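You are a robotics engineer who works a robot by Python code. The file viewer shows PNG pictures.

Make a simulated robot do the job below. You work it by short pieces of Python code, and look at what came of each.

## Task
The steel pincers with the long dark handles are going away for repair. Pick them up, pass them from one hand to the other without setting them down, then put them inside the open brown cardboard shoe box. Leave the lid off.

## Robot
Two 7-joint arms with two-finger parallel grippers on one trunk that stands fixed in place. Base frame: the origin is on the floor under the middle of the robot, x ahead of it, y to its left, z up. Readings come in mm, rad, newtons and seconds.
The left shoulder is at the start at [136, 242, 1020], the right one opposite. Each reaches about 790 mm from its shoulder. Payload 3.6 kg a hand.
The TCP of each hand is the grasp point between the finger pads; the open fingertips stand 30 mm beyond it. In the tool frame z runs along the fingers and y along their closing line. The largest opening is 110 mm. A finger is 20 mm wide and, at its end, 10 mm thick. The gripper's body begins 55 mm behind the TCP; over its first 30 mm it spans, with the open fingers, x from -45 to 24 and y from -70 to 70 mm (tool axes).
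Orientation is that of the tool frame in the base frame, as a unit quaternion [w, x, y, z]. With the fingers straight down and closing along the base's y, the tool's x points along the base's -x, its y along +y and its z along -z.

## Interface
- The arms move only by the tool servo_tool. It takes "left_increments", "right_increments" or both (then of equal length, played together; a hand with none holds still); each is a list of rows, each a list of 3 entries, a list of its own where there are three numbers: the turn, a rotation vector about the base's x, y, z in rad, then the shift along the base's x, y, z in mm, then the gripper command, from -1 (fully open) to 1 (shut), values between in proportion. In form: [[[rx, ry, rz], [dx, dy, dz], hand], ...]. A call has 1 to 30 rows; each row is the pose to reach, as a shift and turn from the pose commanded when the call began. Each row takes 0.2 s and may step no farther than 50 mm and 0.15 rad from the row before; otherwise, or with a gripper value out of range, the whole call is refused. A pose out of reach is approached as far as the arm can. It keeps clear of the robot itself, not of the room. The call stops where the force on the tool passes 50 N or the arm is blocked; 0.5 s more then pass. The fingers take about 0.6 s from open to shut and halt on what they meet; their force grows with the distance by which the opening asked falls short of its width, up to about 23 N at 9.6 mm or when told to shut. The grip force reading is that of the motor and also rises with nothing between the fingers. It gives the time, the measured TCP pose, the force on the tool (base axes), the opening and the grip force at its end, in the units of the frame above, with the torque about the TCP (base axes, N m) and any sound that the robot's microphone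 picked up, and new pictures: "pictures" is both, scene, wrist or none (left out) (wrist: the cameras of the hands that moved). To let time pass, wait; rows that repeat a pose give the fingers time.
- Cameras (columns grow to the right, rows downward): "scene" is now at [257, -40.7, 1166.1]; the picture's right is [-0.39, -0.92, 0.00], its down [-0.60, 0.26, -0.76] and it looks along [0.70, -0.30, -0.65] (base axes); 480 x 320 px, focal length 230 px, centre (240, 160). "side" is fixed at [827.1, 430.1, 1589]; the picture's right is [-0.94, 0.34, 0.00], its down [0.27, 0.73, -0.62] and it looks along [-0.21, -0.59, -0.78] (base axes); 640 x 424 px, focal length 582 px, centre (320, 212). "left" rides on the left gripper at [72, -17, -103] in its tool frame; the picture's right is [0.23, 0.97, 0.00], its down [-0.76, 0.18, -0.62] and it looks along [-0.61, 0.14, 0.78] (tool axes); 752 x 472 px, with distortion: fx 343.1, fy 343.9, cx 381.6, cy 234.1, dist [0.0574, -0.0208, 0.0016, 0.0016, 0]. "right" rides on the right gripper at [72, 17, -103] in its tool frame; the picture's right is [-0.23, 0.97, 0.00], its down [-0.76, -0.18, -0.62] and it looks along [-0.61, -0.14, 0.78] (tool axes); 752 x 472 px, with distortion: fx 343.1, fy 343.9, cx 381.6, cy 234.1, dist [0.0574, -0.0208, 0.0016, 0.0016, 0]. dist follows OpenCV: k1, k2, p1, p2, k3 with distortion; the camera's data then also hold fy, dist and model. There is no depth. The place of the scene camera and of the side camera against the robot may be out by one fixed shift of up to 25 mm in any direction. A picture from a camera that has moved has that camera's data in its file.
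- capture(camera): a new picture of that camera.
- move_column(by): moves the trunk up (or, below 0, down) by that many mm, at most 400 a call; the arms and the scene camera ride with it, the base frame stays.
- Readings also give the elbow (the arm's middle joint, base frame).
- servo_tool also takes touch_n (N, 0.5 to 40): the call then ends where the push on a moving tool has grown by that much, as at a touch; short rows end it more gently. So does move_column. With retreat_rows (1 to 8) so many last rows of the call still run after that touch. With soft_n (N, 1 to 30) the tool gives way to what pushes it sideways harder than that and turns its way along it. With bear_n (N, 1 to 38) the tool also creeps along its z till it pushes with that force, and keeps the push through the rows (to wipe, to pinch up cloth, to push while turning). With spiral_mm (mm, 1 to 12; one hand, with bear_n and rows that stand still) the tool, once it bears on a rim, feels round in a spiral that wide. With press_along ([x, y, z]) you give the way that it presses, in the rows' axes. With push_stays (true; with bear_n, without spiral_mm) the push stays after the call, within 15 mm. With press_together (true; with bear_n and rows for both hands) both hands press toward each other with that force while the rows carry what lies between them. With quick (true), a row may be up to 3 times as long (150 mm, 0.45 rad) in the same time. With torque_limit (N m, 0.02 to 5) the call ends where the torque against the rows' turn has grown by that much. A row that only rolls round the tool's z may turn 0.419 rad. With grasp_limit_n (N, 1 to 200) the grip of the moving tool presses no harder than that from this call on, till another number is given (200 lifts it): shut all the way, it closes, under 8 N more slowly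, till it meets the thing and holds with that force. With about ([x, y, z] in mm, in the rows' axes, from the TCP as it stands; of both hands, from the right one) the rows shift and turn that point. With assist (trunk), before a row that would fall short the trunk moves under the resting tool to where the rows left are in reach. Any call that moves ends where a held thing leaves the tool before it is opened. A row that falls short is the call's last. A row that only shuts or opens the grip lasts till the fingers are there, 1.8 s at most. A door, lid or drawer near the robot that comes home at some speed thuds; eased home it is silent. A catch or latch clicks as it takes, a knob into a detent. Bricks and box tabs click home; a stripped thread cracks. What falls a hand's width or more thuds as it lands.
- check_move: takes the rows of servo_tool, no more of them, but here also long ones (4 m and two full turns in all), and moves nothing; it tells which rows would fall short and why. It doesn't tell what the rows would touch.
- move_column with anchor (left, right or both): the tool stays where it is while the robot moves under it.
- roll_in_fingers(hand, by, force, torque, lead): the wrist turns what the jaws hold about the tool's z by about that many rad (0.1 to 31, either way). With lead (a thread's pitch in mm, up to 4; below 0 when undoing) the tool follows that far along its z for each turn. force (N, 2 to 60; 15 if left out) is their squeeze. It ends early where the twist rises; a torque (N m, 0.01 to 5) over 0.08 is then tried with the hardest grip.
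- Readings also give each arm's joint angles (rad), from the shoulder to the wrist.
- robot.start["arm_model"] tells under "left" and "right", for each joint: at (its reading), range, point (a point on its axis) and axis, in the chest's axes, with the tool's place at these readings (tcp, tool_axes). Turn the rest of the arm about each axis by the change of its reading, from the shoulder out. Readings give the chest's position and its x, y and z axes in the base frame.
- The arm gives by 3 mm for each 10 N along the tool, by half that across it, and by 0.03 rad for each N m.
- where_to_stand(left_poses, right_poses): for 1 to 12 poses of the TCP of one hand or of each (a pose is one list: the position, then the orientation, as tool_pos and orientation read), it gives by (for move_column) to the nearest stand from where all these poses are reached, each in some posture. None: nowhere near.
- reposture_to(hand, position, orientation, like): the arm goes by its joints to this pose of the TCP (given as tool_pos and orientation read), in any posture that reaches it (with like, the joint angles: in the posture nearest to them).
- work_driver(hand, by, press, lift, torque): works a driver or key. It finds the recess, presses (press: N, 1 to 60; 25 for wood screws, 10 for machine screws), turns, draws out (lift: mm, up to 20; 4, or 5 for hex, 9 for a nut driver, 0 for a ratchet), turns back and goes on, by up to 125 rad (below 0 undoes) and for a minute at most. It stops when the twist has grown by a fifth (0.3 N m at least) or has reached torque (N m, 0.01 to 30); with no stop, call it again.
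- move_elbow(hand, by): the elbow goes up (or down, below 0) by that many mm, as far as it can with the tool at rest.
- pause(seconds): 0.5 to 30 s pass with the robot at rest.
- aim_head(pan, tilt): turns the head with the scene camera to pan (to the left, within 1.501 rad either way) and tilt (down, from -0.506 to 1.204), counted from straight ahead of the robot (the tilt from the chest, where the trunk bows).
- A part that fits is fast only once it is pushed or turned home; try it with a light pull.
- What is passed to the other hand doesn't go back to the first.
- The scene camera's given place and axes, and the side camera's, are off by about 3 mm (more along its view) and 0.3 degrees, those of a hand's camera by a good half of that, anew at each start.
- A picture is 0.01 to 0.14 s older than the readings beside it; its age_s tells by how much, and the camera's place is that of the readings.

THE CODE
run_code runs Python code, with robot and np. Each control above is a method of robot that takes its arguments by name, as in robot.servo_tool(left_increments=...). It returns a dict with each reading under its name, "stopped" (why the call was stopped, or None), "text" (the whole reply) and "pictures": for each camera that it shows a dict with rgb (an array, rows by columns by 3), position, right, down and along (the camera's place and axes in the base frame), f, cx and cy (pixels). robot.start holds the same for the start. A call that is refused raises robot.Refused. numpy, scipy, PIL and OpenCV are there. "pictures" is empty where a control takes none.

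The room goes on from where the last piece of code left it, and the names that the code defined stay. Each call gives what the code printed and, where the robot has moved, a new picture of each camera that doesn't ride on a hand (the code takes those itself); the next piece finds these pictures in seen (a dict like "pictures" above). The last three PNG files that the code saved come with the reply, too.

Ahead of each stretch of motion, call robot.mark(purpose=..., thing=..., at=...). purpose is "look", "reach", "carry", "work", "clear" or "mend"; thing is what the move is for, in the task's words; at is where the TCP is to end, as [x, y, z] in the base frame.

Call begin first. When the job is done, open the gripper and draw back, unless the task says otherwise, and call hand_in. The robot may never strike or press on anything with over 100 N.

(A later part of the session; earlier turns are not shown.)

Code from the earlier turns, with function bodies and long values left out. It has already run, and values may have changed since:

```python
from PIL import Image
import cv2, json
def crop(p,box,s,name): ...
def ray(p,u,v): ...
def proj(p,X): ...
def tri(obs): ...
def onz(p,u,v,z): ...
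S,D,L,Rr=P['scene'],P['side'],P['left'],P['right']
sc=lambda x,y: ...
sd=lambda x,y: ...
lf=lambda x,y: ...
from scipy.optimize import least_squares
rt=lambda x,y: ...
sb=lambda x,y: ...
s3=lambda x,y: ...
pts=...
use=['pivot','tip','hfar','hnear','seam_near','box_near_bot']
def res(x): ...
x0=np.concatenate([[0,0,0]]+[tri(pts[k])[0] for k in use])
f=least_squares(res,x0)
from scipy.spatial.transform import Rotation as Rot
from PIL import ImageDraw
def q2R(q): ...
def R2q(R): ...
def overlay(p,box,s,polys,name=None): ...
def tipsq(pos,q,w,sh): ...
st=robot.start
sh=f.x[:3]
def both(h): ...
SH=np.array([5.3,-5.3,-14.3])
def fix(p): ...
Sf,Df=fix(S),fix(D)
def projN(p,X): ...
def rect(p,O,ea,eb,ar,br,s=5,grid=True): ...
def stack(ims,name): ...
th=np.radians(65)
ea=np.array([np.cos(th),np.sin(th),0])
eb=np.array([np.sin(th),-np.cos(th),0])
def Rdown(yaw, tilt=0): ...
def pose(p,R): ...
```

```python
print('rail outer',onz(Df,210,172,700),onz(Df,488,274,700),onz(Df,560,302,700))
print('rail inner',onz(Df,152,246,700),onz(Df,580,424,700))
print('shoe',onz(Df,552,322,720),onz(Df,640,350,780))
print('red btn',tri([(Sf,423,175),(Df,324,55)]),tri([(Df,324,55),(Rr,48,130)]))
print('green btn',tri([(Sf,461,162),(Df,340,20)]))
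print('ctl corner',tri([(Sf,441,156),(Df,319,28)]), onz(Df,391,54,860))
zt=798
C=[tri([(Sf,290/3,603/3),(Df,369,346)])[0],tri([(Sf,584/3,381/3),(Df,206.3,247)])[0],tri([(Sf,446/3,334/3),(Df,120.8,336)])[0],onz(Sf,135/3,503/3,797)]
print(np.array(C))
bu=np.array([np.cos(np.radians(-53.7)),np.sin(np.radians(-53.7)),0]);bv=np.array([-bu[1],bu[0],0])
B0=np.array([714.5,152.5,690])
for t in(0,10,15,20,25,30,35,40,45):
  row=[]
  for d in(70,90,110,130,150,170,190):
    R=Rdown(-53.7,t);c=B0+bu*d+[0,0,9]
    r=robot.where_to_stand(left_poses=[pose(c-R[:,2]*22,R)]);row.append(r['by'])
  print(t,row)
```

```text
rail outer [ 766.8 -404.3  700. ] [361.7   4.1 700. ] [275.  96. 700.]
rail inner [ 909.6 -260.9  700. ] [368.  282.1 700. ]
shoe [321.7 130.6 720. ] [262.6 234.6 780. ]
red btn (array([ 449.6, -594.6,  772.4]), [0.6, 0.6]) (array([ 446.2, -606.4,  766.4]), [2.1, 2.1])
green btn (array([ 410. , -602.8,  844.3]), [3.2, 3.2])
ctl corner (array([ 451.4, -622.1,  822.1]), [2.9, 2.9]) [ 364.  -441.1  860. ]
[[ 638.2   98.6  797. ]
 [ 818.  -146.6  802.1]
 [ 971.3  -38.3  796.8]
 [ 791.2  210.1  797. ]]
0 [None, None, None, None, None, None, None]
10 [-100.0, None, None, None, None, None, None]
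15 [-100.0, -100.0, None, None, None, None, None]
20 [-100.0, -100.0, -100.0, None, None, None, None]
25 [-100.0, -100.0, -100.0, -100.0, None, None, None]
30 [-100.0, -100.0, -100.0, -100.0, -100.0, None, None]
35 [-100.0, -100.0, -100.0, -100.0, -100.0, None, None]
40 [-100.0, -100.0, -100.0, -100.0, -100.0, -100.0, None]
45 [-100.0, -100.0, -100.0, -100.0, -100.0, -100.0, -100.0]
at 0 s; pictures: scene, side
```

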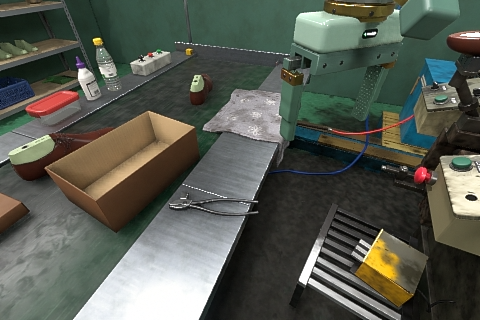

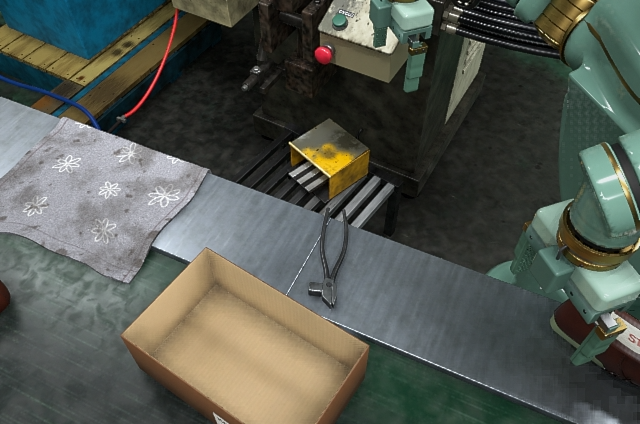

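```python
def ony(p,u,v,y):
    o,d=ray(p,u,v);return (o+d*(y-o[1])/d[1]).round(0)
for uv in[(569,73),(582,68),(566,100),(559,160),(560,195),(620,132),(490,272)]:
    print(uv,ony(Df,*uv,0),ony(Df,*uv,-60),ony(Df,*uv,60))
crop(D,(440,0,640,400),3,'a.png')
```

```text
(569, 73) [ 362.    0. 1136.] [ 295.  -60. 1074.] [ 428.   60. 1198.]
(582, 68) [ 344.    0. 1139.] [ 276.  -60. 1077.] [ 413.   60. 1201.]
(566, 100) [ 348.    0. 1091.] [ 280.  -60. 1022.] [ 417.   60. 1159.]
(559, 160) [313.   0. 969.] [239. -60. 884.] [ 386.   60. 1055.]
(560, 195) [276.   0. 877.] [198. -60. 779.] [355.  60. 976.]
(620, 132) [219.   0. 994.] [133. -60. 912.] [ 306.   60. 1076.]
(490, 272) [354.   0. 697.] [287. -60. 572.] [422.  60. 821.]
at 0 s; pictures: a.png
```

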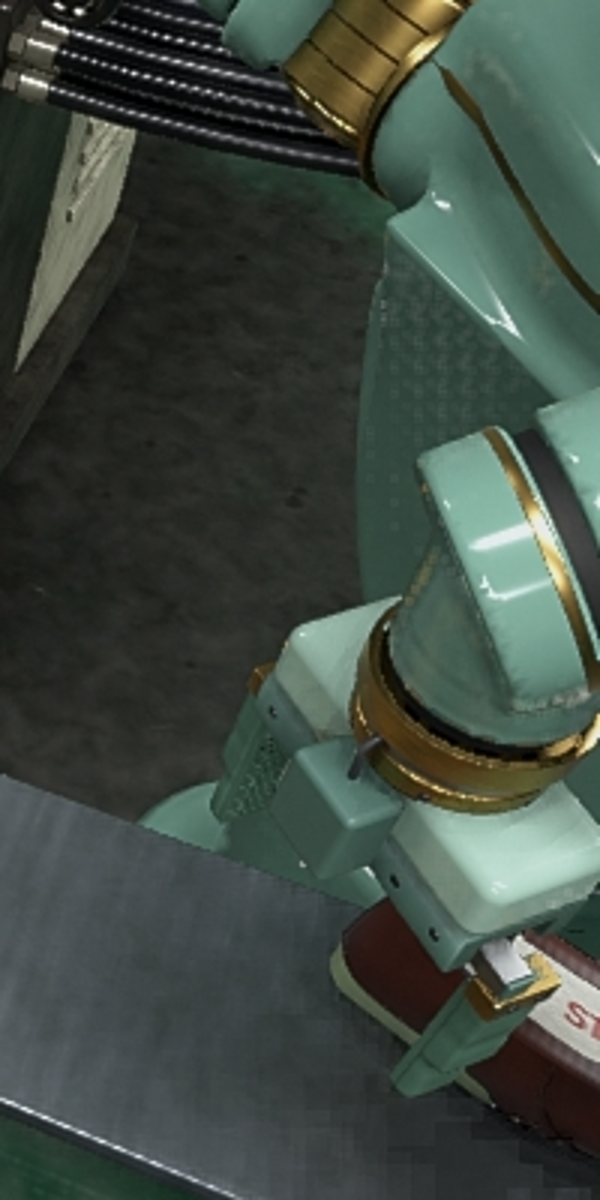

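```python
AM=robot.start['arm_model']
def fk(h,q,full=False):
    m=AM[h];R=np.eye(3);t=np.zeros(3);pts=[];axs=[]
    for i in range(7):
        p=np.array(m['point'][i]);a=np.array(m['axis'][i]);a=a/np.linalg.norm(a)
        pts.append(R@p+t);axs.append(R@a)
        Ri=Rot.from_rotvec(a*(q[i]-m['at'][i])).as_matrix()
        t=R@(p-Ri@p)+t;R=R@Ri
    P_=R@np.array(m['tcp'])+t;RR=R@np.array(m['tool_axes']).T
    return (P_,RR,pts,axs) if full else (P_,RR)
print(fk('right',AM['right']['at'])[1].round(2))
CA=np.array(st['chest axes']).T;CP=np.array(st['chest position'])
print(CA@fk('right',AM['right']['at'])[0]+CP,(CA@fk('right',AM['right']['at'])[1]).round(2))
O=np.array([638.5,-63.4,708.])
def row(p0,R0,p,R,g): return [Rot.from_matrix(R@R0.T).as_rotvec().tolist(),(np.array(p)-p0).tolist(),g]
pR=np.array(st['right_tool_pos']);RR=q2R(st['right_orientation']);pL=np.array(st['left_tool_pos']);RL=q2R(st['left_orientation'])
for nm,a,b,yaw in[('block',7,10,65),('neck',-25,0,65),('neck',-25,0,245),('handles',-100,0,65),('handles',-100,0,245)]:
    p=O+ea*a+eb*b;p[2]=732
    r=robot.check_move(right_increments=[row(pR,RR,p+[0,0,100],Rdown(yaw),-0.5),row(pR,RR,p,Rdown(yaw),-0.5)]);print(nm,yaw,r['text'])
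for t,d in[(25,110),(30,120),(40,130),(45,170)]:
    R=Rdown(-53.7,t);c=B0+bu*d+[0,0,9]-R[:,2]*22
    r=robot.check_move(left_increments=[row(pL,RL,c+[0,0,150],R,0),row(pL,RL,c,R,0)]);print(t,d,r['text'])
```

```text
[[-0.95  0.    0.33]
 [ 0.    1.    0.  ]
 [-0.33  0.   -0.95]]
[ 456.20032 -253.9     1019.40474] [[-1.  0. -0.]
 [ 0.  1.  0.]
 [ 0.  0. -1.]]
block 65 every row is in reach
neck 65 every row is in reach
neck 245 right hand would fall short: row 1, 2 (row 1: joint 7 at its end (1 is at the shoulder); short by 210.0 mm and 0.803 rad; another posture of the arm reaches the last pose; with assist the robot looks for a place from which the rows are in reach)
handles 65 every row is in reach
handles 245 right hand would fall short: row 1, 2 (row 1: joint 7 at its end (1 is at the shoulder); short by 180.0 mm and 0.82 rad; another posture of the arm reaches the last pose; with assist the robot looks for a place from which the rows are in reach)
25 110 left hand would fall short: row 2 (row 2: the arm is stretched; short by 33.0 mm and 0.0 rad; the last pose is in reach with the trunk moved by -100.0 mm; with assist the robot looks for a place from which the rows are in reach)
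30 120 left hand would fall short: row 2 (row 2: the arm is stretched; short by 18.0 mm and 0.0 rad; the last pose is in reach with the trunk moved by -100.0 mm; with assist the robot looks for a place from which the rows are in reach)
40 130 every row is in reach
45 170 left hand would fall short: row 2 (row 2: the arm is stretched; short by 76.0 mm and 0.0 rad; the last pose is in reach with the trunk moved by -100.0 mm; with assist the robot looks for a place from which the rows are in reach)
at 0 s; pictures: scene, side
```

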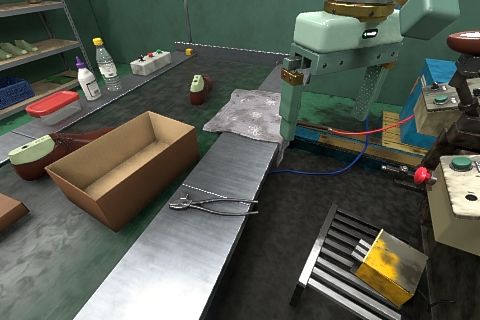

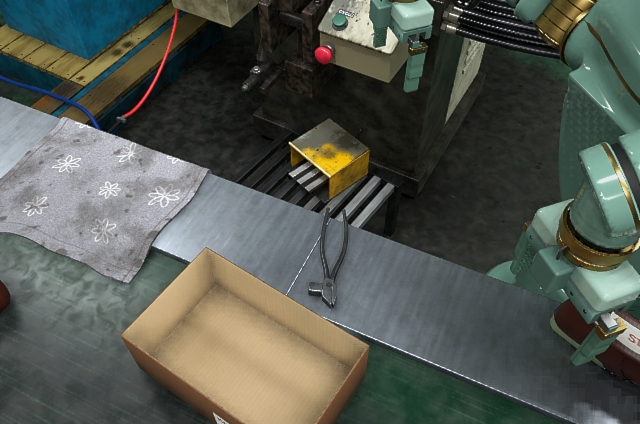

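```python
TL=25.
def frames(pivot,yaw,roll,pitch=0,t=TL,aR=9,bR=10.5,aL=-29,dR=24,dL=18):
    # pincers frame: columns ea (to head), eb (to block), n (from right hand through the pincers)
    M=Rot.from_euler('z',yaw,degrees=True).as_matrix()@Rot.from_euler('y',-pitch,degrees=True).as_matrix()@Rot.from_euler('x',roll,degrees=True).as_matrix()@Rdown(0)
    a,b,n=M.T;tt=np.radians(t)
    zL=-n*np.cos(tt)-a*np.sin(tt);xL=-a*np.cos(tt)+n*np.sin(tt)
    RL_=np.column_stack([xL,np.cross(zL,xL),zL])
    return pivot+a*aR+b*bR-n*dR,M,pivot+a*aL-zL*dL,RL_
print(Rdown(65)[:,1],eb)
pPick=O+ea*9+eb*10.5;pPick[2]=732
Rb=Rdown(-53.7,TL);pb=B0+bu*115+[0,0,14]-Rb[:,2]*18
for piv in([560,0,960],[600,20,930],[520,0,1000]):
 for yaw,roll,pitch in[(12,90,0),(12,105,0),(0,90,0),(12,90,-20),(25,105,0)]:
    hR,HR,hL,HL=frames(np.array(piv,float),yaw,roll,pitch)
    pre=hL-HL[:,2]*90
    rr=[row(pR,RR,pPick+[0,0,100],Rdown(65),0),row(pR,RR,pPick,Rdown(65),0),row(pR,RR,pPick+[0,0,100],Rdown(65),0),row(pR,RR,hR,HR,0),row(pR,RR,hR,HR,0),row(pR,RR,hR-HR[:,2]*90,HR,0),row(pR,RR,hR-HR[:,2]*200,HR,0),row(pR,RR,hR-HR[:,2]*200,HR,0)]
    ll=[row(pL,RL,pL,RL,0)]*3+[row(pL,RL,pre,HL,0),row(pL,RL,hL,HL,0),row(pL,RL,hL,HL,0),row(pL,RL,pb+[0,0,200],Rb,0),row(pL,RL,pb+[0,0,90],Rb,0)]
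    try: print(piv,yaw,roll,pitch,robot.check_move(left_increments=ll,right_increments=rr)['text'])
    except robot.Refused as e: print('ref',e)
```

```text
[ 0.90630779 -0.42261826  0.        ] [ 0.90630779 -0.42261826  0.        ]
[560, 0, 960] 12 90 0 left hand would fall short: row 7 (row 7: the arm is stretched; short by 5.0 mm and 0.035 rad; the last pose is in reach with the trunk moved by -50.0 mm; with assist the robot looks for a place from which the rows are in reach)
[560, 0, 960] 12 105 0 left hand would fall short: row 7 (row 7: the arm is stretched; short by 5.0 mm and 0.035 rad; the last pose is in reach with the trunk moved by -50.0 mm; with assist the robot looks for a place from which the rows are in reach)
[560, 0, 960] 0 90 0 left hand would fall short: row 4, 7 (row 4: joint 5 at its end (1 is at the shoulder); short by 4.0 mm and 0.052 rad; the last pose is in reach with the trunk moved by -50.0 mm; with assist the robot looks for a place from which the rows are in reach)
[560, 0, 960] 12 90 -20 left hand would fall short: row 7 (row 7: the arm is stretched; short by 4.0 mm and 0.035 rad; the last pose is in reach with the trunk moved by -50.0 mm; with assist the robot looks for a place from which the rows are in reach)
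right hand would fall short: row 4, 5, 6, 7, 8 (row 4: joint 5 at its end (1 is at the shoulder); short by 77.0 mm and 2.461 rad; another posture of the arm reaches the last pose; with assist the robot looks for a place from which the rows are in reach)
[560, 0, 960] 25 105 0 left hand would fall short: row 7, 8 (row 7: the arm is stretched; short by 4.0 mm and 0.017 rad; the last pose is in reach with the trunk moved by -50.0 mm; with assist the robot looks for a place from which the rows are in reach)
right hand would fall short: row 7, 8 (row 7: joint 6 at its end (1 is at the shoulder); short by 49.0 mm and 0.0 rad; the last pose is in reach with the trunk moved by -50.0 mm; with assist the robot looks for a place from which the rows are in reach)
[600, 20, 930] 12 90 0 left hand would fall short: row 7 (row 7: the arm is stretched; short by 4.0 mm and 0.035 rad; the last pose is in reach with the trunk moved by -50.0 mm; with assist the robot looks for a place from which the rows are in reach)
[600, 20, 930] 12 105 0 left hand would fall short: row 7 (row 7: the arm is stretched; short by 4.0 mm and 0.035 rad; the last pose is in reach with the trunk moved by -50.0 mm; with assist the robot looks for a place from which the rows are in reach)
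[600, 20, 930] 0 90 0 left hand would fall short: row 4, 7 (row 4: joint 5 at its end (1 is at the shoulder); short by 31.0 mm and 0.262 rad; the last pose is in reach with the trunk moved by -50.0 mm; with assist the robot looks for a place from which the rows are in reach)
[600, 20, 930] 12 90 -20 left hand would fall short: row 7 (row 7: the arm is stretched; short by 4.0 mm and 0.035 rad; the last pose is in reach with the trunk moved by -50.0 mm; with assist the robot looks for a place from which the rows are in reach)
right hand would fall short: row 4, 5, 6, 7, 8 (row 4: joint 5 at its end (1 is at the shoulder); short by 58.0 mm and 2.461 rad; another posture of the arm reaches the last pose; with assist the robot looks for a place from which the rows are in reach)
[600, 20, 930] 25 105 0 left hand would fall short: row 7, 8 (row 7: the arm is stretched; short by 5.0 mm and 0.035 rad; the last pose is in reach with the trunk moved by -50.0 mm; with assist the robot looks for a place from which the rows are in reach)
right hand would fall short: row 4, 6, 7, 8 (row 4: the arm is stretched; short by 67.0 mm and 1.414 rad; no clear posture reaches the last pose from here; with assist the robot looks for a place from which the rows are in reach)
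[520, 0, 1000] 12 90 0 left hand would fall short: row 7 (row 7: the arm is stretched; short by 5.0 mm and 0.035 rad; the last pose is in reach with the trunk moved by -50.0 mm; with assist the robot looks for a place from which the rows are in reach)
[520, 0, 1000] 12 105 0 left hand would fall short: row 7 (row 7: the arm is stretched; short by 5.0 mm and 0.035 rad; the last pose is in reach with the trunk moved by -50.0 mm; with assist the robot looks for a place from which the rows are in reach)
[520, 0, 1000] 0 90 0 left hand would fall short: row 7 (row 7: the arm is stretched; short by 5.0 mm and 0.035 rad; the last pose is in reach with the trunk moved by -50.0 mm; with assist the robot looks for a place from which the rows are in reach)
[520, 0, 1000] 12 90 -20 left hand would fall short: row 7 (row 7: the arm is stretched; short by 5.0 mm and 0.035 rad; the last pose is in reach with the trunk moved by -50.0 mm; with assist the robot looks for a place from which the rows are in reach)
right hand would fall short: row 4, 5, 6, 7, 8 (row 4: joint 5 at its end (1 is at the shoulder); short by 105.0 mm and 2.426 rad; another posture of the arm reaches the last pose; with assist the robot looks for a place from which the rows are in reach)
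[520, 0, 1000] 25 105 0 left hand would fall short: row 7, 8 (row 7: the arm is stretched; short by 5.0 mm and 0.035 rad; the last pose is in reach with the trunk moved by -50.0 mm; with assist the robot looks for a place from which the rows are in reach)
at 0 s; pictures: scene, side
```

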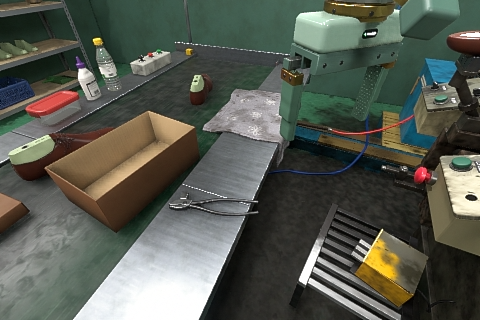

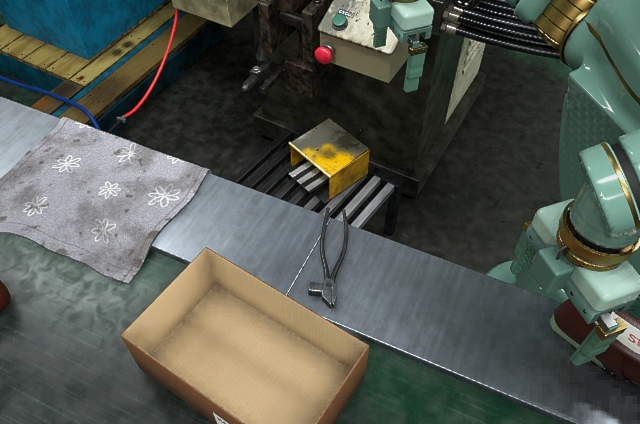

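```python
robot.mark(purpose='look',thing='room for the right elbow beside the machine',at=pR.tolist())
r=robot.aim_head(pan=-1.25,tilt=0.45)
S2=r['pictures']['scene'];print({k:v for k,v in S2.items() if k!='rgb'})
crop(S2,(0,0,480,320),3,'a.png')
```

```text
{'position': array([ 198.1, -108.5, 1194.4]), 'right': array([-9.484e-01, -3.171e-01,  6.000e-04]), 'down': array([-0.1389,  0.4136, -0.8998]), 'along': array([ 0.2851, -0.8534, -0.4363]), 'f': 230.3, 'cx': 240.0, 'cy': 160.0, 'age_s': 0.096}
at 2 s; pictures: scene, side, a.png
```

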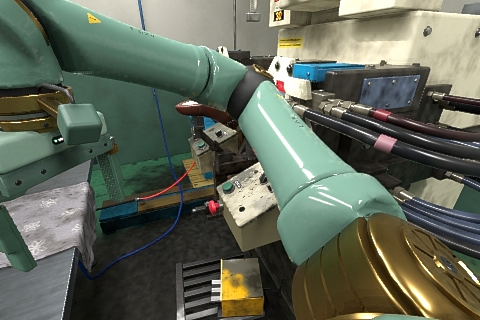

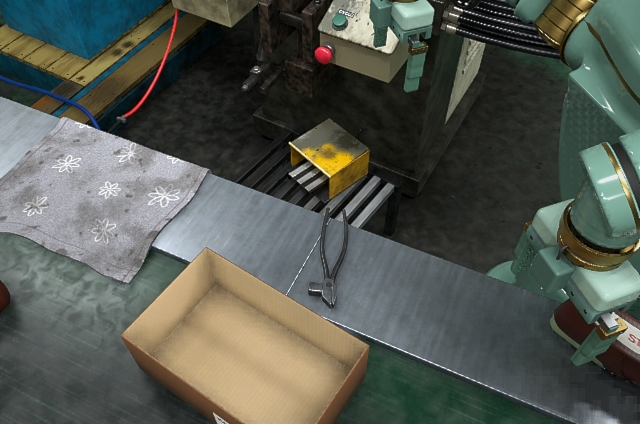

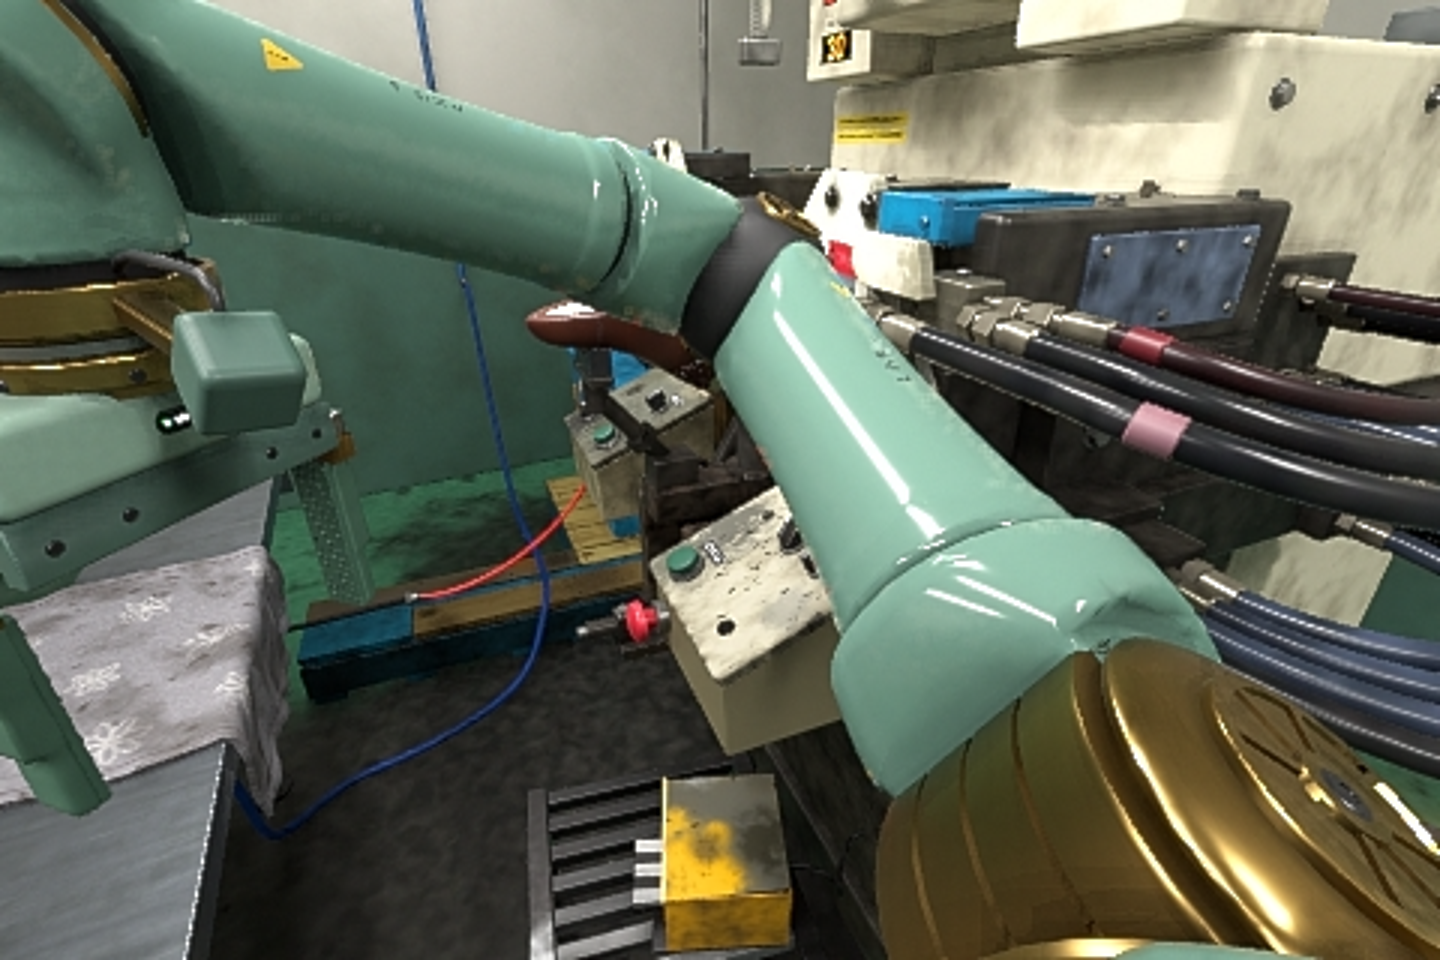

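```python
robot.mark(purpose='look',thing='steel pincers and shoe box',at=pR.tolist())
r=robot.aim_head(pan=-0.05,tilt=0.65)
robot.mark(purpose='reach',thing='steel pincers',at=(pR+[0,0,-70]).tolist())
r=robot.move_column(by=-70)
print(r['text'])
```

```text
time_s: 4.8
left_tool_pos: [482.6, 215.1, 957.0]
left_orientation: [0.001, -0.001, 1.0, 0.0]
left_force: [-0.2, -0.6, 0.0]
left_wrist_torque: [0.03, 0.0, 0.02]
left_width: 109.6
left_finger_force: 0.0
left_joint angles: [2.8, 0.857, -1.854, 2.009, 2.855, -2.046, 1.796]
left_elbow: [333.9, 457.5, 1104.3]
right_tool_pos: [455.9, -255.2, 950.7]
right_orientation: [0.001, 0.0, 1.0, 0.0]
right_force: [-0.2, -0.5, -1.2]
right_wrist_torque: [0.03, 0.04, 0.01]
right_width: 110.0
right_finger_force: 0.1
right_joint angles: [2.543, 1.035, -1.517, 2.117, -1.929, 2.356, -2.854]
right_elbow: [328.0, -495.3, 1043.3]
trunk travel left (down, up): [-70.0, 694.0]
chest position: [150.7, 1.0, 957.9]
chest axes: [[0.9084, 0.0, -0.4182], [0.0, 1.0, 0.0], [0.4182, 0.0, 0.9084]]
head pan, tilt: [-0.051, 0.649]
at 5 s; pictures: scene, side
```

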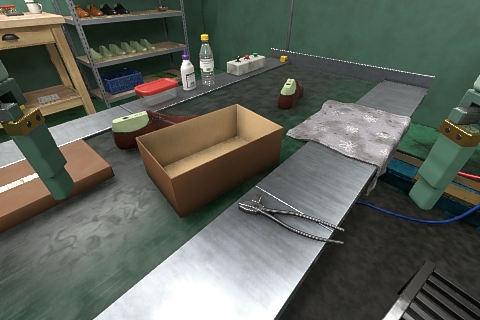

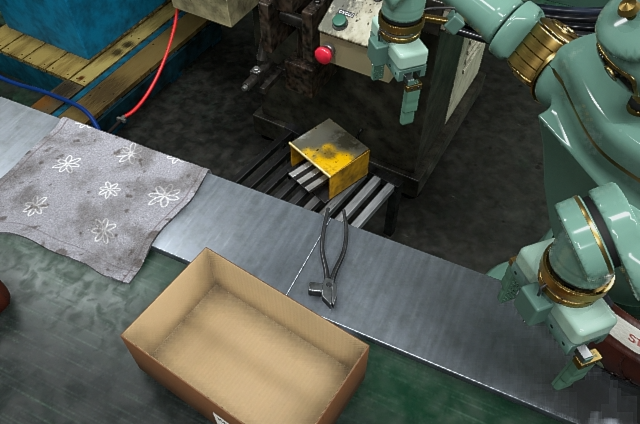

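```python
cur=r
def upd(r):
    global cur,pR,RR,pL,RL,CA,CP
    cur=r;pR=np.array(r['right_tool_pos']);RR=q2R(r['right_orientation']);pL=np.array(r['left_tool_pos']);RL=q2R(r['left_orientation'])
    if 'chest axes' in r: CA=np.array(r['chest axes']).T;CP=np.array(r['chest position'])
upd(r)
def fkb(h,q):
    p,R,pts,axs=fk(h,q,True);return CA@p+CP,CA@R,[CA@x+CP for x in pts],[CA@x for x in axs]
def iksim(h,q,way,n=40,k=0.02):
    q=np.array(q,float);rg=np.array(AM[h]['range']);mid=rg.mean(1);hw=(rg[:,1]-rg[:,0])/2
    p0,R0,_,_=fkb(h,q);out=[]
    for p1,R1 in way:
        w=Rot.from_matrix(R1@R0.T).as_rotvec();mm=9;bm=999
        for s in np.linspace(0,1,n+1)[1:]:
            pt=p0+(p1-p0)*s;Rt=Rot.from_rotvec(w*s).as_matrix()@R0
            for it in range(4):
                p,R,pts,axs=fkb(h,q)
                J=np.array([np.r_[np.cross(a,p-x)/300,a] for a,x in zip(axs,pts)]).T
                e=np.r_[(pt-p)/300,Rot.from_matrix(Rt@R.T).as_rotvec()]
                Ji=J.T@np.linalg.inv(J@J.T+1e-4*np.eye(6))
                u=(q-mid)/hw
                q=np.clip(q+Ji@e+(np.eye(7)-Ji@J)@(-k*u**7*3),rg[:,0],rg[:,1])
            mm=min(mm,np.min(np.minimum(q-rg[:,0],rg[:,1]-q)));bm=min(bm,np.degrees(np.arccos(abs(axs[4]@axs[6]))))
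        out.append((q.round(2).tolist(),round(mm,2),round(bm),pts[3].round(0).tolist(),round(np.linalg.norm(p-p1),1)))
        p0,R0=p1,R1
    return out
for TL in(20,25):
  for d in(100,115,130):
    Rb=Rdown(-53.7,TL);pb=B0+bu*d+[0,0,14]-Rb[:,2]*18
    print(TL,d,robot.check_move(left_increments=[row(pL,RL,pb+[0,0,150],Rb,0),row(pL,RL,pb,Rb,0)])['text'])
TL=24
Rb=Rdown(-53.7,TL);pb=B0+bu*115+[0,0,14]-Rb[:,2]*18
for piv,yaw,roll,pitch in[([580,0,920],12,90,0),([580,0,920],12,105,0),([580,0,920],12,100,15),([560,-20,920],20,100,10)]:
    hR,HR,hL,HL=frames(np.array(piv,float),yaw,roll,pitch,TL)
    print(piv,yaw,roll,pitch)
    for o in iksim('right',cur['right_joint angles'],[(pPick+[0,0,90],Rdown(65)),(pPick,Rdown(65)),(pPick+[0,0,70],Rdown(65)),(hR,HR),(hR-HR[:,2]*100,HR)]):print(' R',o)
    for o in iksim('left',cur['left_joint angles'],[(hL-HL[:,2]*80,HL),(hL,HL),(pb+[0,0,170],Rb),(pb,Rb)]):print(' L',o)
```

```text
20 100 left hand would fall short: row 1 (row 1: joint 5, 7 at its end (1 is at the shoulder); short by 4.0 mm and 0.035 rad; another posture of the arm reaches the last pose; with assist the robot looks for a place from which the rows are in reach)
20 115 left hand would fall short: row 1 (row 1: joint 5, 7 at its end (1 is at the shoulder); short by 5.0 mm and 0.052 rad; another posture of the arm reaches the last pose; with assist the robot looks for a place from which the rows are in reach)
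20 130 left hand would fall short: row 2 (row 2: joint 4 at its end (1 is at the shoulder); short by 110.0 mm and 0.0 rad; another posture of the arm reaches the last pose; with assist the robot looks for a place from which the rows are in reach)
25 100 every row is in reach
25 115 every row is in reach
25 130 every row is in reach
[580, 0, 920] 12 90 0
 R ([2.19, 0.24, -1.67, 1.26, -2.0, 1.92, -0.75], np.float64(0.22), 74, [473.0, -287.0, 1005.0], np.float64(0.0))
 R ([2.07, 0.24, -1.78, 1.28, -1.96, 1.68, -0.63], np.float64(0.64), 80, [478.0, -287.0, 966.0], np.float64(0.0))
 R ([2.21, 0.24, -1.77, 1.27, -1.89, 1.8, -0.7], np.float64(0.64), 81, [473.0, -287.0, 1009.0], np.float64(0.0))
 R ([1.52, 0.57, -0.97, 1.56, -0.93, 1.18, 0.02], np.float64(0.65), 58, [420.0, -390.0, 838.0], np.float64(0.0))
 R ([1.53, 0.72, -0.93, 1.43, -0.91, 1.48, -0.17], np.float64(0.96), 58, [399.0, -429.0, 852.0], np.float64(0.0))
 L ([1.25, 0.54, -0.48, 1.67, 2.7, -1.52, 1.04], np.float64(0.01), 70, [386.0, 392.0, 781.0], np.float64(0.0))
 L ([1.14, 0.16, -0.3, 1.75, 2.35, -1.67, 1.31], np.float64(0.18), 74, [391.0, 285.0, 734.0], np.float64(0.0))
 L ([2.31, 0.1, -1.92, 0.65, 2.61, -1.48, 3.0], np.float64(0.0), 68, [470.0, 246.0, 1035.0], np.float64(0.0))
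 L ([2.05, 0.14, -1.99, 0.76, 2.39, -1.1, 3.0], np.float64(0.0), 54, [481.0, 258.0, 954.0], np.float64(0.0))
[580, 0, 920] 12 105 0
 R ([2.19, 0.24, -1.67, 1.26, -2.0, 1.92, -0.75], np.float64(0.22), 74, [473.0, -287.0, 1005.0], np.float64(0.0))
 R ([2.07, 0.24, -1.78, 1.28, -1.96, 1.68, -0.63], np.float64(0.64), 80, [478.0, -287.0, 966.0], np.float64(0.0))
 R ([2.21, 0.24, -1.77, 1.27, -1.89, 1.8, -0.7], np.float64(0.64), 81, [473.0, -287.0, 1009.0], np.float64(0.0))
 R ([1.37, 0.51, -0.9, 1.52, -0.74, 1.16, -0.18], np.float64(0.65), 57, [408.0, -373.0, 798.0], np.float64(0.0))
 R ([1.35, 0.65, -0.87, 1.38, -0.75, 1.48, -0.37], np.float64(0.92), 57, [388.0, -411.0, 805.0], np.float64(0.0))
 L ([1.48, 0.61, -0.65, 1.66, 2.68, -1.57, 1.29], np.float64(0.01), 75, [410.0, 409.0, 839.0], np.float64(0.0))
 L ([1.32, 0.29, -0.46, 1.74, 2.35, -1.69, 1.52], np.float64(0.2), 76, [419.0, 319.0, 779.0], np.float64(0.0))
 L ([2.32, 0.09, -1.97, 0.65, 2.65, -1.46, 3.0], np.float64(0.0), 66, [469.0, 245.0, 1038.0], np.float64(0.0))
 L ([2.05, 0.14, -1.99, 0.76, 2.39, -1.1, 3.0], np.float64(0.0), 54, [481.0, 258.0, 954.0], np.float64(0.0))
[580, 0, 920] 12 100 15
 R ([2.19, 0.24, -1.67, 1.26, -2.0, 1.92, -0.75], np.float64(0.22), 74, [473.0, -287.0, 1005.0], np.float64(0.0))
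 R ([2.07, 0.24, -1.78, 1.28, -1.96, 1.68, -0.63], np.float64(0.64), 80, [478.0, -287.0, 966.0], np.float64(0.0))
 R ([2.21, 0.24, -1.77, 1.27, -1.89, 1.8, -0.7], np.float64(0.64), 81, [473.0, -287.0, 1009.0], np.float64(0.0))
 R ([1.44, 0.5, -0.92, 1.48, -0.84, 1.25, -0.39], np.float64(0.65), 61, [419.0, -371.0, 814.0], np.float64(0.0))
 R ([1.45, 0.63, -0.9, 1.31, -0.84, 1.57, -0.6], np.float64(0.91), 61, [403.0, -406.0, 826.0], np.float64(0.0))
 L ([1.48, 0.68, -0.69, 1.74, 2.62, -1.46, 0.99], np.float64(0.02), 70, [400.0, 424.0, 843.0], np.float64(0.0))
 L ([1.31, 0.34, -0.5, 1.79, 2.29, -1.59, 1.23], np.float64(0.26), 71, [415.0, 334.0, 780.0], np.float64(0.0))
 L ([2.32, 0.1, -1.95, 0.65, 2.63, -1.47, 3.0], np.float64(0.0), 67, [469.0, 246.0, 1036.0], np.float64(0.0))
 L ([2.05, 0.14, -1.99, 0.76, 2.39, -1.1, 3.0], np.float64(0.0), 54, [481.0, 258.0, 954.0], np.float64(0.0))
[560, -20, 920] 20 100 10
 R ([2.19, 0.24, -1.67, 1.26, -2.0, 1.92, -0.75], np.float64(0.22), 74, [473.0, -287.0, 1005.0], np.float64(0.0))
 R ([2.07, 0.24, -1.78, 1.28, -1.96, 1.68, -0.63], np.float64(0.64), 80, [478.0, -287.0, 966.0], np.float64(0.0))
 R ([2.21, 0.24, -1.77, 1.27, -1.89, 1.8, -0.7], np.float64(0.64), 81, [473.0, -287.0, 1009.0], np.float64(0.0))
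 R ([1.49, 0.55, -1.0, 1.46, -0.77, 1.41, -0.42], np.float64(0.65), 68, [419.0, -382.0, 827.0], np.float64(0.0))
 R ([1.53, 0.63, -1.02, 1.21, -0.84, 1.79, -0.65], np.float64(0.95), 69, [413.0, -404.0, 843.0], np.float64(0.0))
 L ([1.48, 0.79, -0.79, 1.98, 2.44, -1.1, 1.08], np.float64(0.02), 54, [381.0, 451.0, 851.0], np.float64(0.0))
 L ([1.36, 0.48, -0.71, 1.97, 2.09, -1.18, 1.31], np.float64(0.43), 54, [410.0, 371.0, 798.0], np.float64(0.0))
 L ([2.33, 0.09, -2.01, 0.65, 2.69, -1.45, 3.0], np.float64(0.0), 53, [468.0, 244.0, 1040.0], np.float64(0.0))
 L ([2.05, 0.14, -1.99, 0.76, 2.39, -1.1, 3.0], np.float64(0.0), 54, [481.0, 258.0, 954.0], np.float64(0.0))
at 5 s; pictures: scene, side
```

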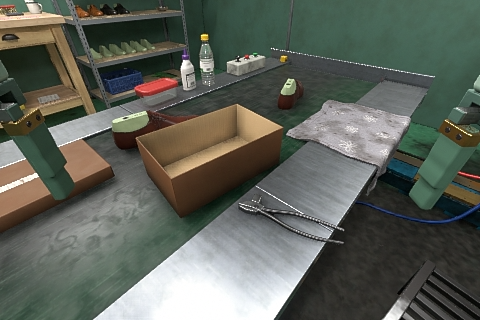

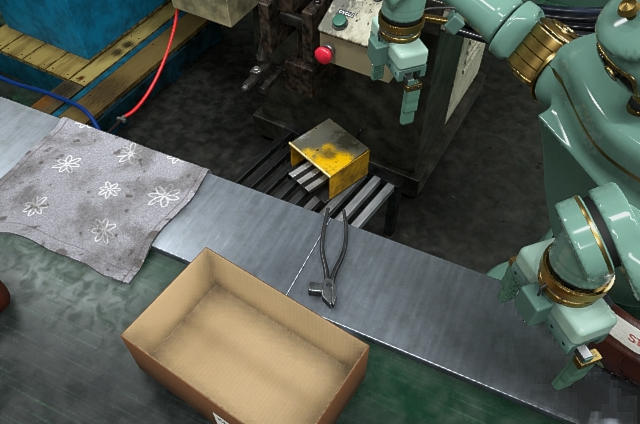

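```python
def iksol(h,pt,Rt,ez,q0):
    rg=np.array(AM[h]['range'])
    def f(q):
        p,R,pts,axs=fkb(h,q)
        return np.r_[(pt-p)/300,Rot.from_matrix(Rt@R.T).as_rotvec(),(pts[3][2]-ez)/300]
    s=least_squares(f,q0,max_nfev=60)
    q=s.x.copy();q[4:]=(q[4:]+np.pi)%(2*np.pi)-np.pi
    return q,s.cost,np.min(np.minimum(q-rg[:,0],rg[:,1]-q))
qA=[1.8,.6,-1.1,1.6,2.6,-1.5,1.5];qB=[1.8,.6,-1.1,1.6,0,1.5,-1]
for piv,yaw,roll,pitch in[([570,0,990],12,90,0),([570,0,990],12,105,0),([570,0,990],20,110,0),([560,0,990],24,100,0),([560,0,990],24,120,0),([560,-30,990],24,110,20)]:
    hR,HR,hL,HL=frames(np.array(piv,float),yaw,roll,pitch,TL)
    print(piv,yaw,roll,pitch)
    for ez in(900,980,1050):
        for nm,q0 in(('A',qA),('B',qB)):
            q,c,m=iksol('left',hL-HL[:,2]*70,HL,ez,q0);q2,c2,m2=iksol('left',hL,HL,ez,q0)
            print('  ',ez,nm,q.round(2),round(m,2),q2.round(2),round(m2,2),'' if c+c2<1e-6 else 'x')
    for ez in(880,960):
        q,c,m=iksol('right',hR,HR,ez,[1.52,0.57,-0.97,1.56,-0.93,1.18,0.02]);print('   R',ez,q.round(2),round(m,2))
for dz in(170,0):
  for ez in(880,930,980,1030):
    for nm,q0 in(('A',[2.05,0.14,-1.99,0.76,2.39,-1.1,3.0]),('B',[2.05,0.14,-1.99,0.76,0,1.1,0])):
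        q,c,m=iksol('left',pb+[0,0,dz],Rb,ez,q0);print('box',dz,ez,nm,q.round(2),round(m,2),'' if c<1e-6 else 'x')
```

```text
[570, 0, 990] 12 90 0
   900 A [ 1.72  0.81 -1.06  1.73  3.07 -1.14  0.72] -0.21 [ 1.76  0.68 -1.11  1.79  2.92 -0.93  0.72] -0.05 
   900 B [ 1.72  0.81 -1.06  1.73 -0.69  1.14 -3.05] -0.04 [ 1.76  0.68 -1.11  1.79 -0.71  0.93 -2.91] 0.09 
   980 A [ 2.15  0.88 -1.64  1.73 -2.77 -1.09  0.32] 0.09 [ 2.13  0.74 -1.61  1.79 -2.85 -0.85  0.26] 0.02 
   980 B [ 2.15  0.88 -1.64  1.73 -0.21  1.09  2.88] 0.12 [ 2.13  0.74 -1.61  1.79 -0.15  0.85  2.96] 0.05 
   1050 A [ 2.51  0.79 -2.15  1.73 -2.34 -1.18  0.03] 0.42 [ 2.45  0.68 -2.04  1.79 -2.35 -0.95 -0.08] 0.51 
   1050 B [ 2.51  0.79 -2.15  1.73  0.15  1.18  2.53] 0.42 [ 2.45  0.68 -2.04  1.79  0.29  0.95  2.56] 0.45 
   R 880 [ 1.68  0.61 -1.    1.62 -0.85  1.12  0.17] 0.9
   R 960 [ 2.04  0.7  -1.53  1.62 -0.3   1.01 -0.18] 0.9
[570, 0, 990] 12 105 0
   900 A [ 1.73  0.68 -0.81  1.67  2.79 -1.44  1.3 ] 0.08 [ 1.75  0.59 -0.93  1.75  2.63 -1.22  1.27] 0.23 
   900 B [ 1.73  0.68 -0.81  1.67 -1.19  1.44 -2.67] 0.33 [ 1.75  0.59 -0.93  1.75 -1.18  1.22 -2.54] 0.46 
   980 A [ 2.11  0.82 -1.38  1.67  3.13 -1.22  0.91] -0.26 [ 2.1   0.7  -1.42  1.75  3.   -0.99  0.87] -0.14 
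   980 B [ 2.11  0.82 -1.38  1.67 -0.69  1.22 -2.91] 0.09 [ 2.1   0.7  -1.42  1.75 -0.67  0.99 -2.79] 0.21 
   1050 A [ 2.48  0.8  -1.9   1.67 -2.77 -1.17  0.57] 0.09 [ 2.43  0.69 -1.87  1.75 -2.84 -0.93  0.49] 0.02 
   1050 B [ 2.48  0.8  -1.9   1.67 -0.27  1.17  3.07] -0.07 [ 2.43  0.69 -1.87  1.75 -0.19  0.93  3.14] -0.14 
   R 880 [ 1.7   0.64 -1.21  1.62 -0.31  0.99 -0.25] 0.89
   R 960 [ 2.06  0.67 -1.73  1.62  0.19  1.07 -0.67] 0.83
[570, 0, 990] 20 110 0
   900 A [ 1.72  0.69 -0.74  1.8   2.57 -1.39  1.55] 0.29 [ 1.75  0.59 -0.88  1.84  2.4  -1.2   1.54] 0.47 
   900 B [ 1.72  0.69 -0.74  1.8  -1.36  1.39 -2.38] 0.62 [ 1.75  0.59 -0.88  1.84 -1.4   1.2  -2.25] 0.67 
   980 A [ 2.1   0.86 -1.29  1.8   2.87 -1.1   1.17] -0.0 [ 2.1   0.72 -1.35  1.84  2.7  -0.89  1.18] 0.16 
   980 B [ 2.1   0.86 -1.29  1.8  -0.87  1.1  -2.57] 0.44 [ 2.1   0.72 -1.35  1.84 -0.91  0.89 -2.43] 0.57 
   1050 A [ 2.5   0.86 -1.82  1.8  -3.04 -0.98  0.8 ] -0.18 [ 2.43  0.72 -1.79  1.84 -3.14 -0.76  0.76] -0.28 
   1050 B [ 2.5   0.86 -1.82  1.8  -0.42  0.98 -2.86] 0.14 [ 2.43  0.72 -1.79  1.84 -0.39  0.76 -2.77] 0.23 
   R 880 [ 1.72  0.56 -1.27  1.48 -0.26  1.23 -0.4 ] 0.96
   R 960 [ 2.06  0.57 -1.8   1.48  0.18  1.35 -0.78] 0.76
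[560, 0, 990] 24 100 0
   900 A [ 1.69  0.87 -0.88  1.99  2.57 -0.97  1.24] 0.29 [ 1.74  0.71 -1.    1.99  2.33 -0.81  1.33] 0.53 
   900 B [ 1.69  0.87 -0.88  1.99 -1.09  0.97 -2.42] 0.53 [ 1.74  0.71 -1.    1.99 -1.23  0.81 -2.23] 0.53 
   980 A [ 2.14  0.99 -1.46  1.99  2.98 -0.76  0.79] -0.12 [ 2.12  0.81 -1.47  1.99  2.78 -0.56  0.86] 0.08 
   980 B [ 2.14  0.99 -1.46  1.99 -0.55  0.76 -2.74] 0.26 [ 2.12  0.81 -1.47  1.99 -0.65  0.56 -2.57] 0.44 
   1050 A [ 2.58  0.95 -2.01  1.99 -2.79 -0.72  0.33] 0.07 [ 2.47  0.78 -1.9   1.99 -2.82 -0.51  0.25] 0.04 
   1050 B [ 2.58  0.95 -2.01  1.99 -0.03  0.72  3.1 ] -0.1 [ 2.47  0.78 -1.9   1.99  0.06  0.51  3.13] -0.13 
   R 880 [ 1.71  0.53 -1.13  1.45 -0.59  1.34 -0.18] 0.93
   R 960 [ 2.05  0.58 -1.67  1.45 -0.11  1.35 -0.53] 0.9
[560, 0, 990] 24 120 0
   900 A [ 1.73  0.55 -0.59  1.82  2.47 -1.69  1.99] 0.39 [ 1.75  0.5  -0.78  1.86  2.29 -1.45  1.92] 0.57 
   900 B [ 1.73  0.55 -0.59  1.82 -1.69  1.69 -2.18] 0.69 [ 1.75  0.5  -0.78  1.86 -1.68  1.45 -2.05] 0.65 
   980 A [ 2.07  0.79 -1.11  1.82  2.66 -1.27  1.61] 0.2 [ 2.08  0.67 -1.23  1.86  2.49 -1.07  1.62] 0.38 
   980 B [ 2.07  0.79 -1.11  1.82 -1.19  1.27 -2.24] 0.69 [ 2.08  0.68 -1.23  1.86 -1.23  1.07 -2.1 ] 0.65 
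   1050 A [ 2.46  0.85 -1.63  1.82  2.95 -1.06  1.27] -0.08 [ 2.41  0.71 -1.66  1.86  2.8  -0.84  1.27] 0.06 
   1050 B [ 2.46  0.85 -1.63  1.82  2.95 -1.06  1.27] -0.08 [ 2.41  0.71 -1.66  1.86 -0.78  0.84 -2.31] 0.55 
   R 880 [ 1.74  0.53 -1.41  1.46 -0.03  1.35 -0.64] 0.93
   R 960 [ 2.07  0.5  -1.93  1.46  0.32  1.56 -1.01] 0.64
[560, -30, 990] 24 110 20
   900 A [ 1.73  0.6  -0.68  2.    2.2  -1.44  1.69] 0.51 [ 1.76  0.49 -0.86  1.98  2.   -1.27  1.68] 0.54 
   900 B [ 1.73  0.6  -0.68  2.   -1.77  1.44 -2.28] 0.51 [ 1.76  0.49 -0.86  1.98 -1.85  1.27 -2.17] 0.54 
   980 A [ 2.08  0.8  -1.15  2.    2.34 -1.02  1.4 ] 0.51 [ 2.08  0.64 -1.26  1.98  2.13 -0.87  1.47] 0.54 
   980 B [ 2.08  0.8  -1.15  2.   -1.35  1.02 -2.29] 0.51 [ 2.08  0.64 -1.26  1.98 -1.48  0.87 -2.13] 0.54 
   1050 A [ 2.47  0.85 -1.63  2.    2.61 -0.76  1.07] 0.25 [ 2.4   0.67 -1.65  1.98  2.39 -0.59  1.17] 0.47 
   1050 B [ 2.47  0.85 -1.63  2.   -0.92  0.76 -2.46] 0.5 [ 2.4   0.67 -1.65  1.98 -1.06  0.59 -2.27] 0.54 
   R 880 [ 1.72  0.51 -1.2   1.33 -0.47  1.59 -0.76] 0.91
   R 960 [ 2.06  0.53 -1.78  1.33 -0.05  1.68 -1.12] 0.78
box 170 880 A [ 1.72 -0.19 -0.06  0.95  1.19 -2.38 -2.84] 0.17 x
box 170 880 B [ 1.91 -0.2  -3.16 -0.56 -0.42  2.06 -1.35] -0.59 x
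box 170 930 A [ 1.85 -0.2  -0.03  0.72  1.1  -2.27 -2.95] 0.06 x
box 170 930 B [ 2.04 -0.2  -3.13 -0.33 -0.37  1.97 -1.32] -0.57 x
box 170 980 A [ 2.05  0.08 -1.09  0.65  1.95 -1.83 -2.95] 0.05 
box 170 980 B [ 2.05  0.08 -1.09  0.65 -2.35  1.83 -0.97] 0.48 
box 170 1030 A [ 2.28  0.11 -1.84  0.65  2.54 -1.51 -3.13] -0.13 
box 170 1030 B [ 2.25 -0.32 -1.21 -0.27 -2.12  1.74 -1.4 ] -0.3 
box 0 880 A [ 1.73  0.13 -1.09  0.76  1.67 -1.52 -3.1 ] -0.1 
box 0 880 B [ 1.81 -0.35 -2.12 -0.38 -1.18  1.57 -1.41] -0.41 
box 0 930 A [ 1.95  0.16 -1.7   0.76  2.13 -1.23  3.09] -0.09 
box 0 930 B [ 1.92 -0.38 -1.48 -0.38 -1.72  1.44 -1.43] -0.41 
box 0 980 A [ 2.16  0.06 -2.35  0.76  2.77 -0.97  2.84] 0.09 
box 0 980 B [ 2.03 -0.07 -5.49 -0.38  2.28  1.18 -1.02] -2.93 
box 0 1030 A [ 2.34 -0.19 -3.08  0.88 -2.5  -0.85  2.36] -0.51 x
box 0 1030 B [ 2.15 -0.2  -6.25 -0.5  -3.08  1.07 -1.19] -3.69 x
at 5 s; pictures: none, as the robot has not moved
```

```python
def onx(p,u,v,x):
    o,d=ray(p,u,v);return (o+d*(x-o[0])/d[0])
for uv in[(947,163),(945,228),(1207,128),(1200,178),(960,85),(1200,40)]:
    print((onx(Sf,uv[0]/3,uv[1]/3,458.1-24)-[458.1,-254.7,1019.1]).round(0))
def best(h,pt,Rt,q0):
    rg=np.array(AM[h]['range'])
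    def f(q):
        p,R,pts,axs=fkb(h,q);m=np.minimum(q-rg[:,0],rg[:,1]-q)
        return np.r_[(pt-p)/3,100*Rot.from_matrix(Rt@R.T).as_rotvec(),np.exp(-np.clip(m,-.5,9)*6)]
    s=least_squares(f,q0,max_nfev=100);q=s.x
    return q.round(2),round(float(np.min(np.minimum(q-rg[:,0],rg[:,1]-q))),2),round(float(np.linalg.norm(s.fun[:3])*3),1)
for t in(22,26,30):
  for yaw in(-53.7,-58,-62):
    for d in(115,130):
      Rb=Rdown(yaw,t);pb=B0+bu*d+[0,0,14]-Rb[:,2]*18
      print(t,yaw,d,best('left',pb,Rb,[2.1,0.1,-2.2,0.76,2.6,-1.0,2.9]),best('left',pb+[0,0,120],Rb,[2.1,0.1,-2.2,0.76,2.6,-1.0,2.9])[1:])
```

```text
[-24.  62.  71.]
[-24.  58.  51.]
[-24. -46.  70.]
[-24. -54.  52.]
[-24.  63.  91.]
[-24. -26.  97.]
22 -53.7 115 (array([ 2.12,  0.06, -2.25,  0.71,  2.67, -1.07,  2.9 ]), 0.1, 0.0) (-0.01, 0.1)
22 -53.7 130 (array([ 2.05, -0.02, -2.16,  0.53,  2.65, -1.17,  2.9 ]), 0.1, 0.1) (-0.01, 0.2)
22 -58 115 (array([ 2.08,  0.06, -2.13,  0.65,  2.61, -1.15,  2.85]), 0.16, 0.0) (0.04, 0.1)
22 -58 130 (array([ 2.  , -0.03, -2.01,  0.43,  2.56, -1.27,  2.83]), 0.17, 0.0) (0.05, 0.2)
22 -62 115 (array([ 2.03,  0.06, -2.01,  0.58,  2.55, -1.24,  2.79]), 0.21, 0.0) (0.09, 0.1)
22 -62 130 (array([ 1.94, -0.08, -1.79,  0.28,  2.42, -1.39,  2.74]), 0.25, 0.2) (0.14, 0.7)
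26 -53.7 115 (array([ 2.14,  0.11, -2.25,  0.81,  2.64, -0.94,  2.87]), 0.13, 0.0) (0.03, 0.1)
26 -53.7 130 (array([ 2.09,  0.06, -2.19,  0.68,  2.64, -1.02,  2.87]), 0.13, 0.0) (0.02, 0.1)
26 -58 115 (array([ 2.09,  0.13, -2.13,  0.76,  2.59, -1.03,  2.81]), 0.19, 0.0) (0.08, 0.1)
26 -58 130 (array([ 2.04,  0.06, -2.06,  0.61,  2.57, -1.11,  2.81]), 0.2, 0.0) (0.08, 0.1)
26 -62 115 (array([ 2.04,  0.13, -2.01,  0.7 ,  2.53, -1.12,  2.76]), 0.24, 0.0) (0.12, 0.0)
26 -62 130 (array([ 1.98,  0.04, -1.9 ,  0.53,  2.49, -1.21,  2.74]), 0.26, 0.0) (0.13, 0.0)
30 -53.7 115 (array([ 2.15,  0.16, -2.24,  0.9 ,  2.61, -0.82,  2.83]), 0.17, 0.0) (0.07, 0.1)
30 -53.7 130 (array([ 2.11,  0.11, -2.19,  0.79,  2.61, -0.89,  2.83]), 0.17, 0.0) (0.06, 0.1)
30 -58 115 (array([ 2.09,  0.18, -2.12,  0.85,  2.56, -0.92,  2.77]), 0.23, 0.0) (0.11, 0.0)
30 -58 130 (array([ 2.05,  0.12, -2.06,  0.72,  2.55, -0.99,  2.77]), 0.23, 0.0) (0.11, 0.0)
30 -62 115 (array([ 2.04,  0.19, -1.99,  0.79,  2.51, -1.02,  2.72]), 0.28, 0.0) (0.15, 0.0)
30 -62 130 (array([ 1.99,  0.12, -1.91,  0.65,  2.48, -1.1 ,  2.72]), 0.29, 0.0) (0.16, 0.0)
at 5 s; pictures: none, as the robot has not moved
```

```python
print('cam low',[(onx(fix(S2),u/3,v/3,x)-[458.1,-254.7,1019.1]).round(0) for u,v,x in[(190,432,392),(300,428,368),(175,380,400)]])
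def G(w): return float(np.clip(1-2*w/110,-1,1))
def ease(n,r=0.25):
    t=(np.arange(n)+.5)/n;v=np.minimum(1,np.minimum(t,1-t)/r+0.12);s=np.cumsum(v);return s/s[-1]
def bez(ctrl,s):
    c=[np.array(x,float) for x in ctrl]
    while len(c)>1:c=[a+(b-a)*s for a,b in zip(c,c[1:])]
    return c[0]
def sm(s,a,b):
    return float(np.clip((s-a)/(b-a),0,1))
def path(p0,R0,ctrl,R1,g0,g1,n,rs=(0,1),gs=(0,1),Rfun=None):
    w=Rot.from_matrix(R1@R0.T).as_rotvec();out=[]
    for s in ease(n):
        R=Rfun(sm(s,*rs)) if Rfun else Rot.from_rotvec(w*sm(s,*rs)).as_matrix()@R0
        out.append(row(p0,R0,bez([p0]+list(ctrl),s),R,g0+(g1-g0)*sm(s,*gs)))
    return out
def steps(rows):
    P_=np.array([[0,0,0]]+[r[1] for r in rows]);Rs=[Rot.identity()]+[Rot.from_rotvec(r[0]) for r in rows]
    return round(np.linalg.norm(np.diff(P_,axis=0),axis=1).max(),1),round(max((b*a.inv()).magnitude() for a,b in zip(Rs,Rs[1:])),3)
def show(r):
    print('stopped',r['stopped'])
    for k in r:
        if k.startswith(('left_','right_','sound','time')): print(' ',k,r[k])
pre=pPick+[0,0,70]
rows=path(pR,RR,[pre+[-15,-15,70],pre],Rdown(65),-1,G(78),19)
print(steps(rows),robot.check_move(right_increments=rows)['text'])
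robot.mark(purpose='reach',thing='steel pincers',at=pPick.tolist())
r=robot.servo_tool(right_increments=rows,pictures='wrist');upd(r);show(r)
W1=r['pictures']['right'];crop(W1,(0,0,752,472),2,'a.png')
```

```text
cam low [array([-66.,  23.,  92.]), array([-90.,  10.,  91.]), array([-58.,  17., 104.])]
(np.float64(29.8), 0.131) every row is in reach
stopped None
  time_s 9.6
  left_tool_pos [481.6, 215.6, 957.2]
  left_orientation [0.0, -0.001, 1.0, 0.0]
  left_force [-0.6, 0.2, 0.8]
  left_wrist_torque [-0.01, 0.01, 0.01]
  left_width 109.6
  left_finger_force 0.1
  left_joint angles [2.805, 0.855, -1.854, 2.007, 2.862, -2.051, 1.798]
  left_elbow [331.2, 461.3, 1103.7]
  right_tool_pos [652.6, -59.4, 800.1]
  right_orientation [-0.001, 0.843, 0.539, 0.001]
  right_force [0.4, 0.0, -0.1]
  right_wrist_torque [0.01, -0.02, 0.03]
  right_width 78.6
  right_finger_force 0.0
  right_joint angles [1.983, 0.239, -1.384, 1.272, -2.395, 2.155, -0.862]
  right_elbow [481.5, -290.0, 947.7]
at 10 s; pictures: scene, side, a.png
```

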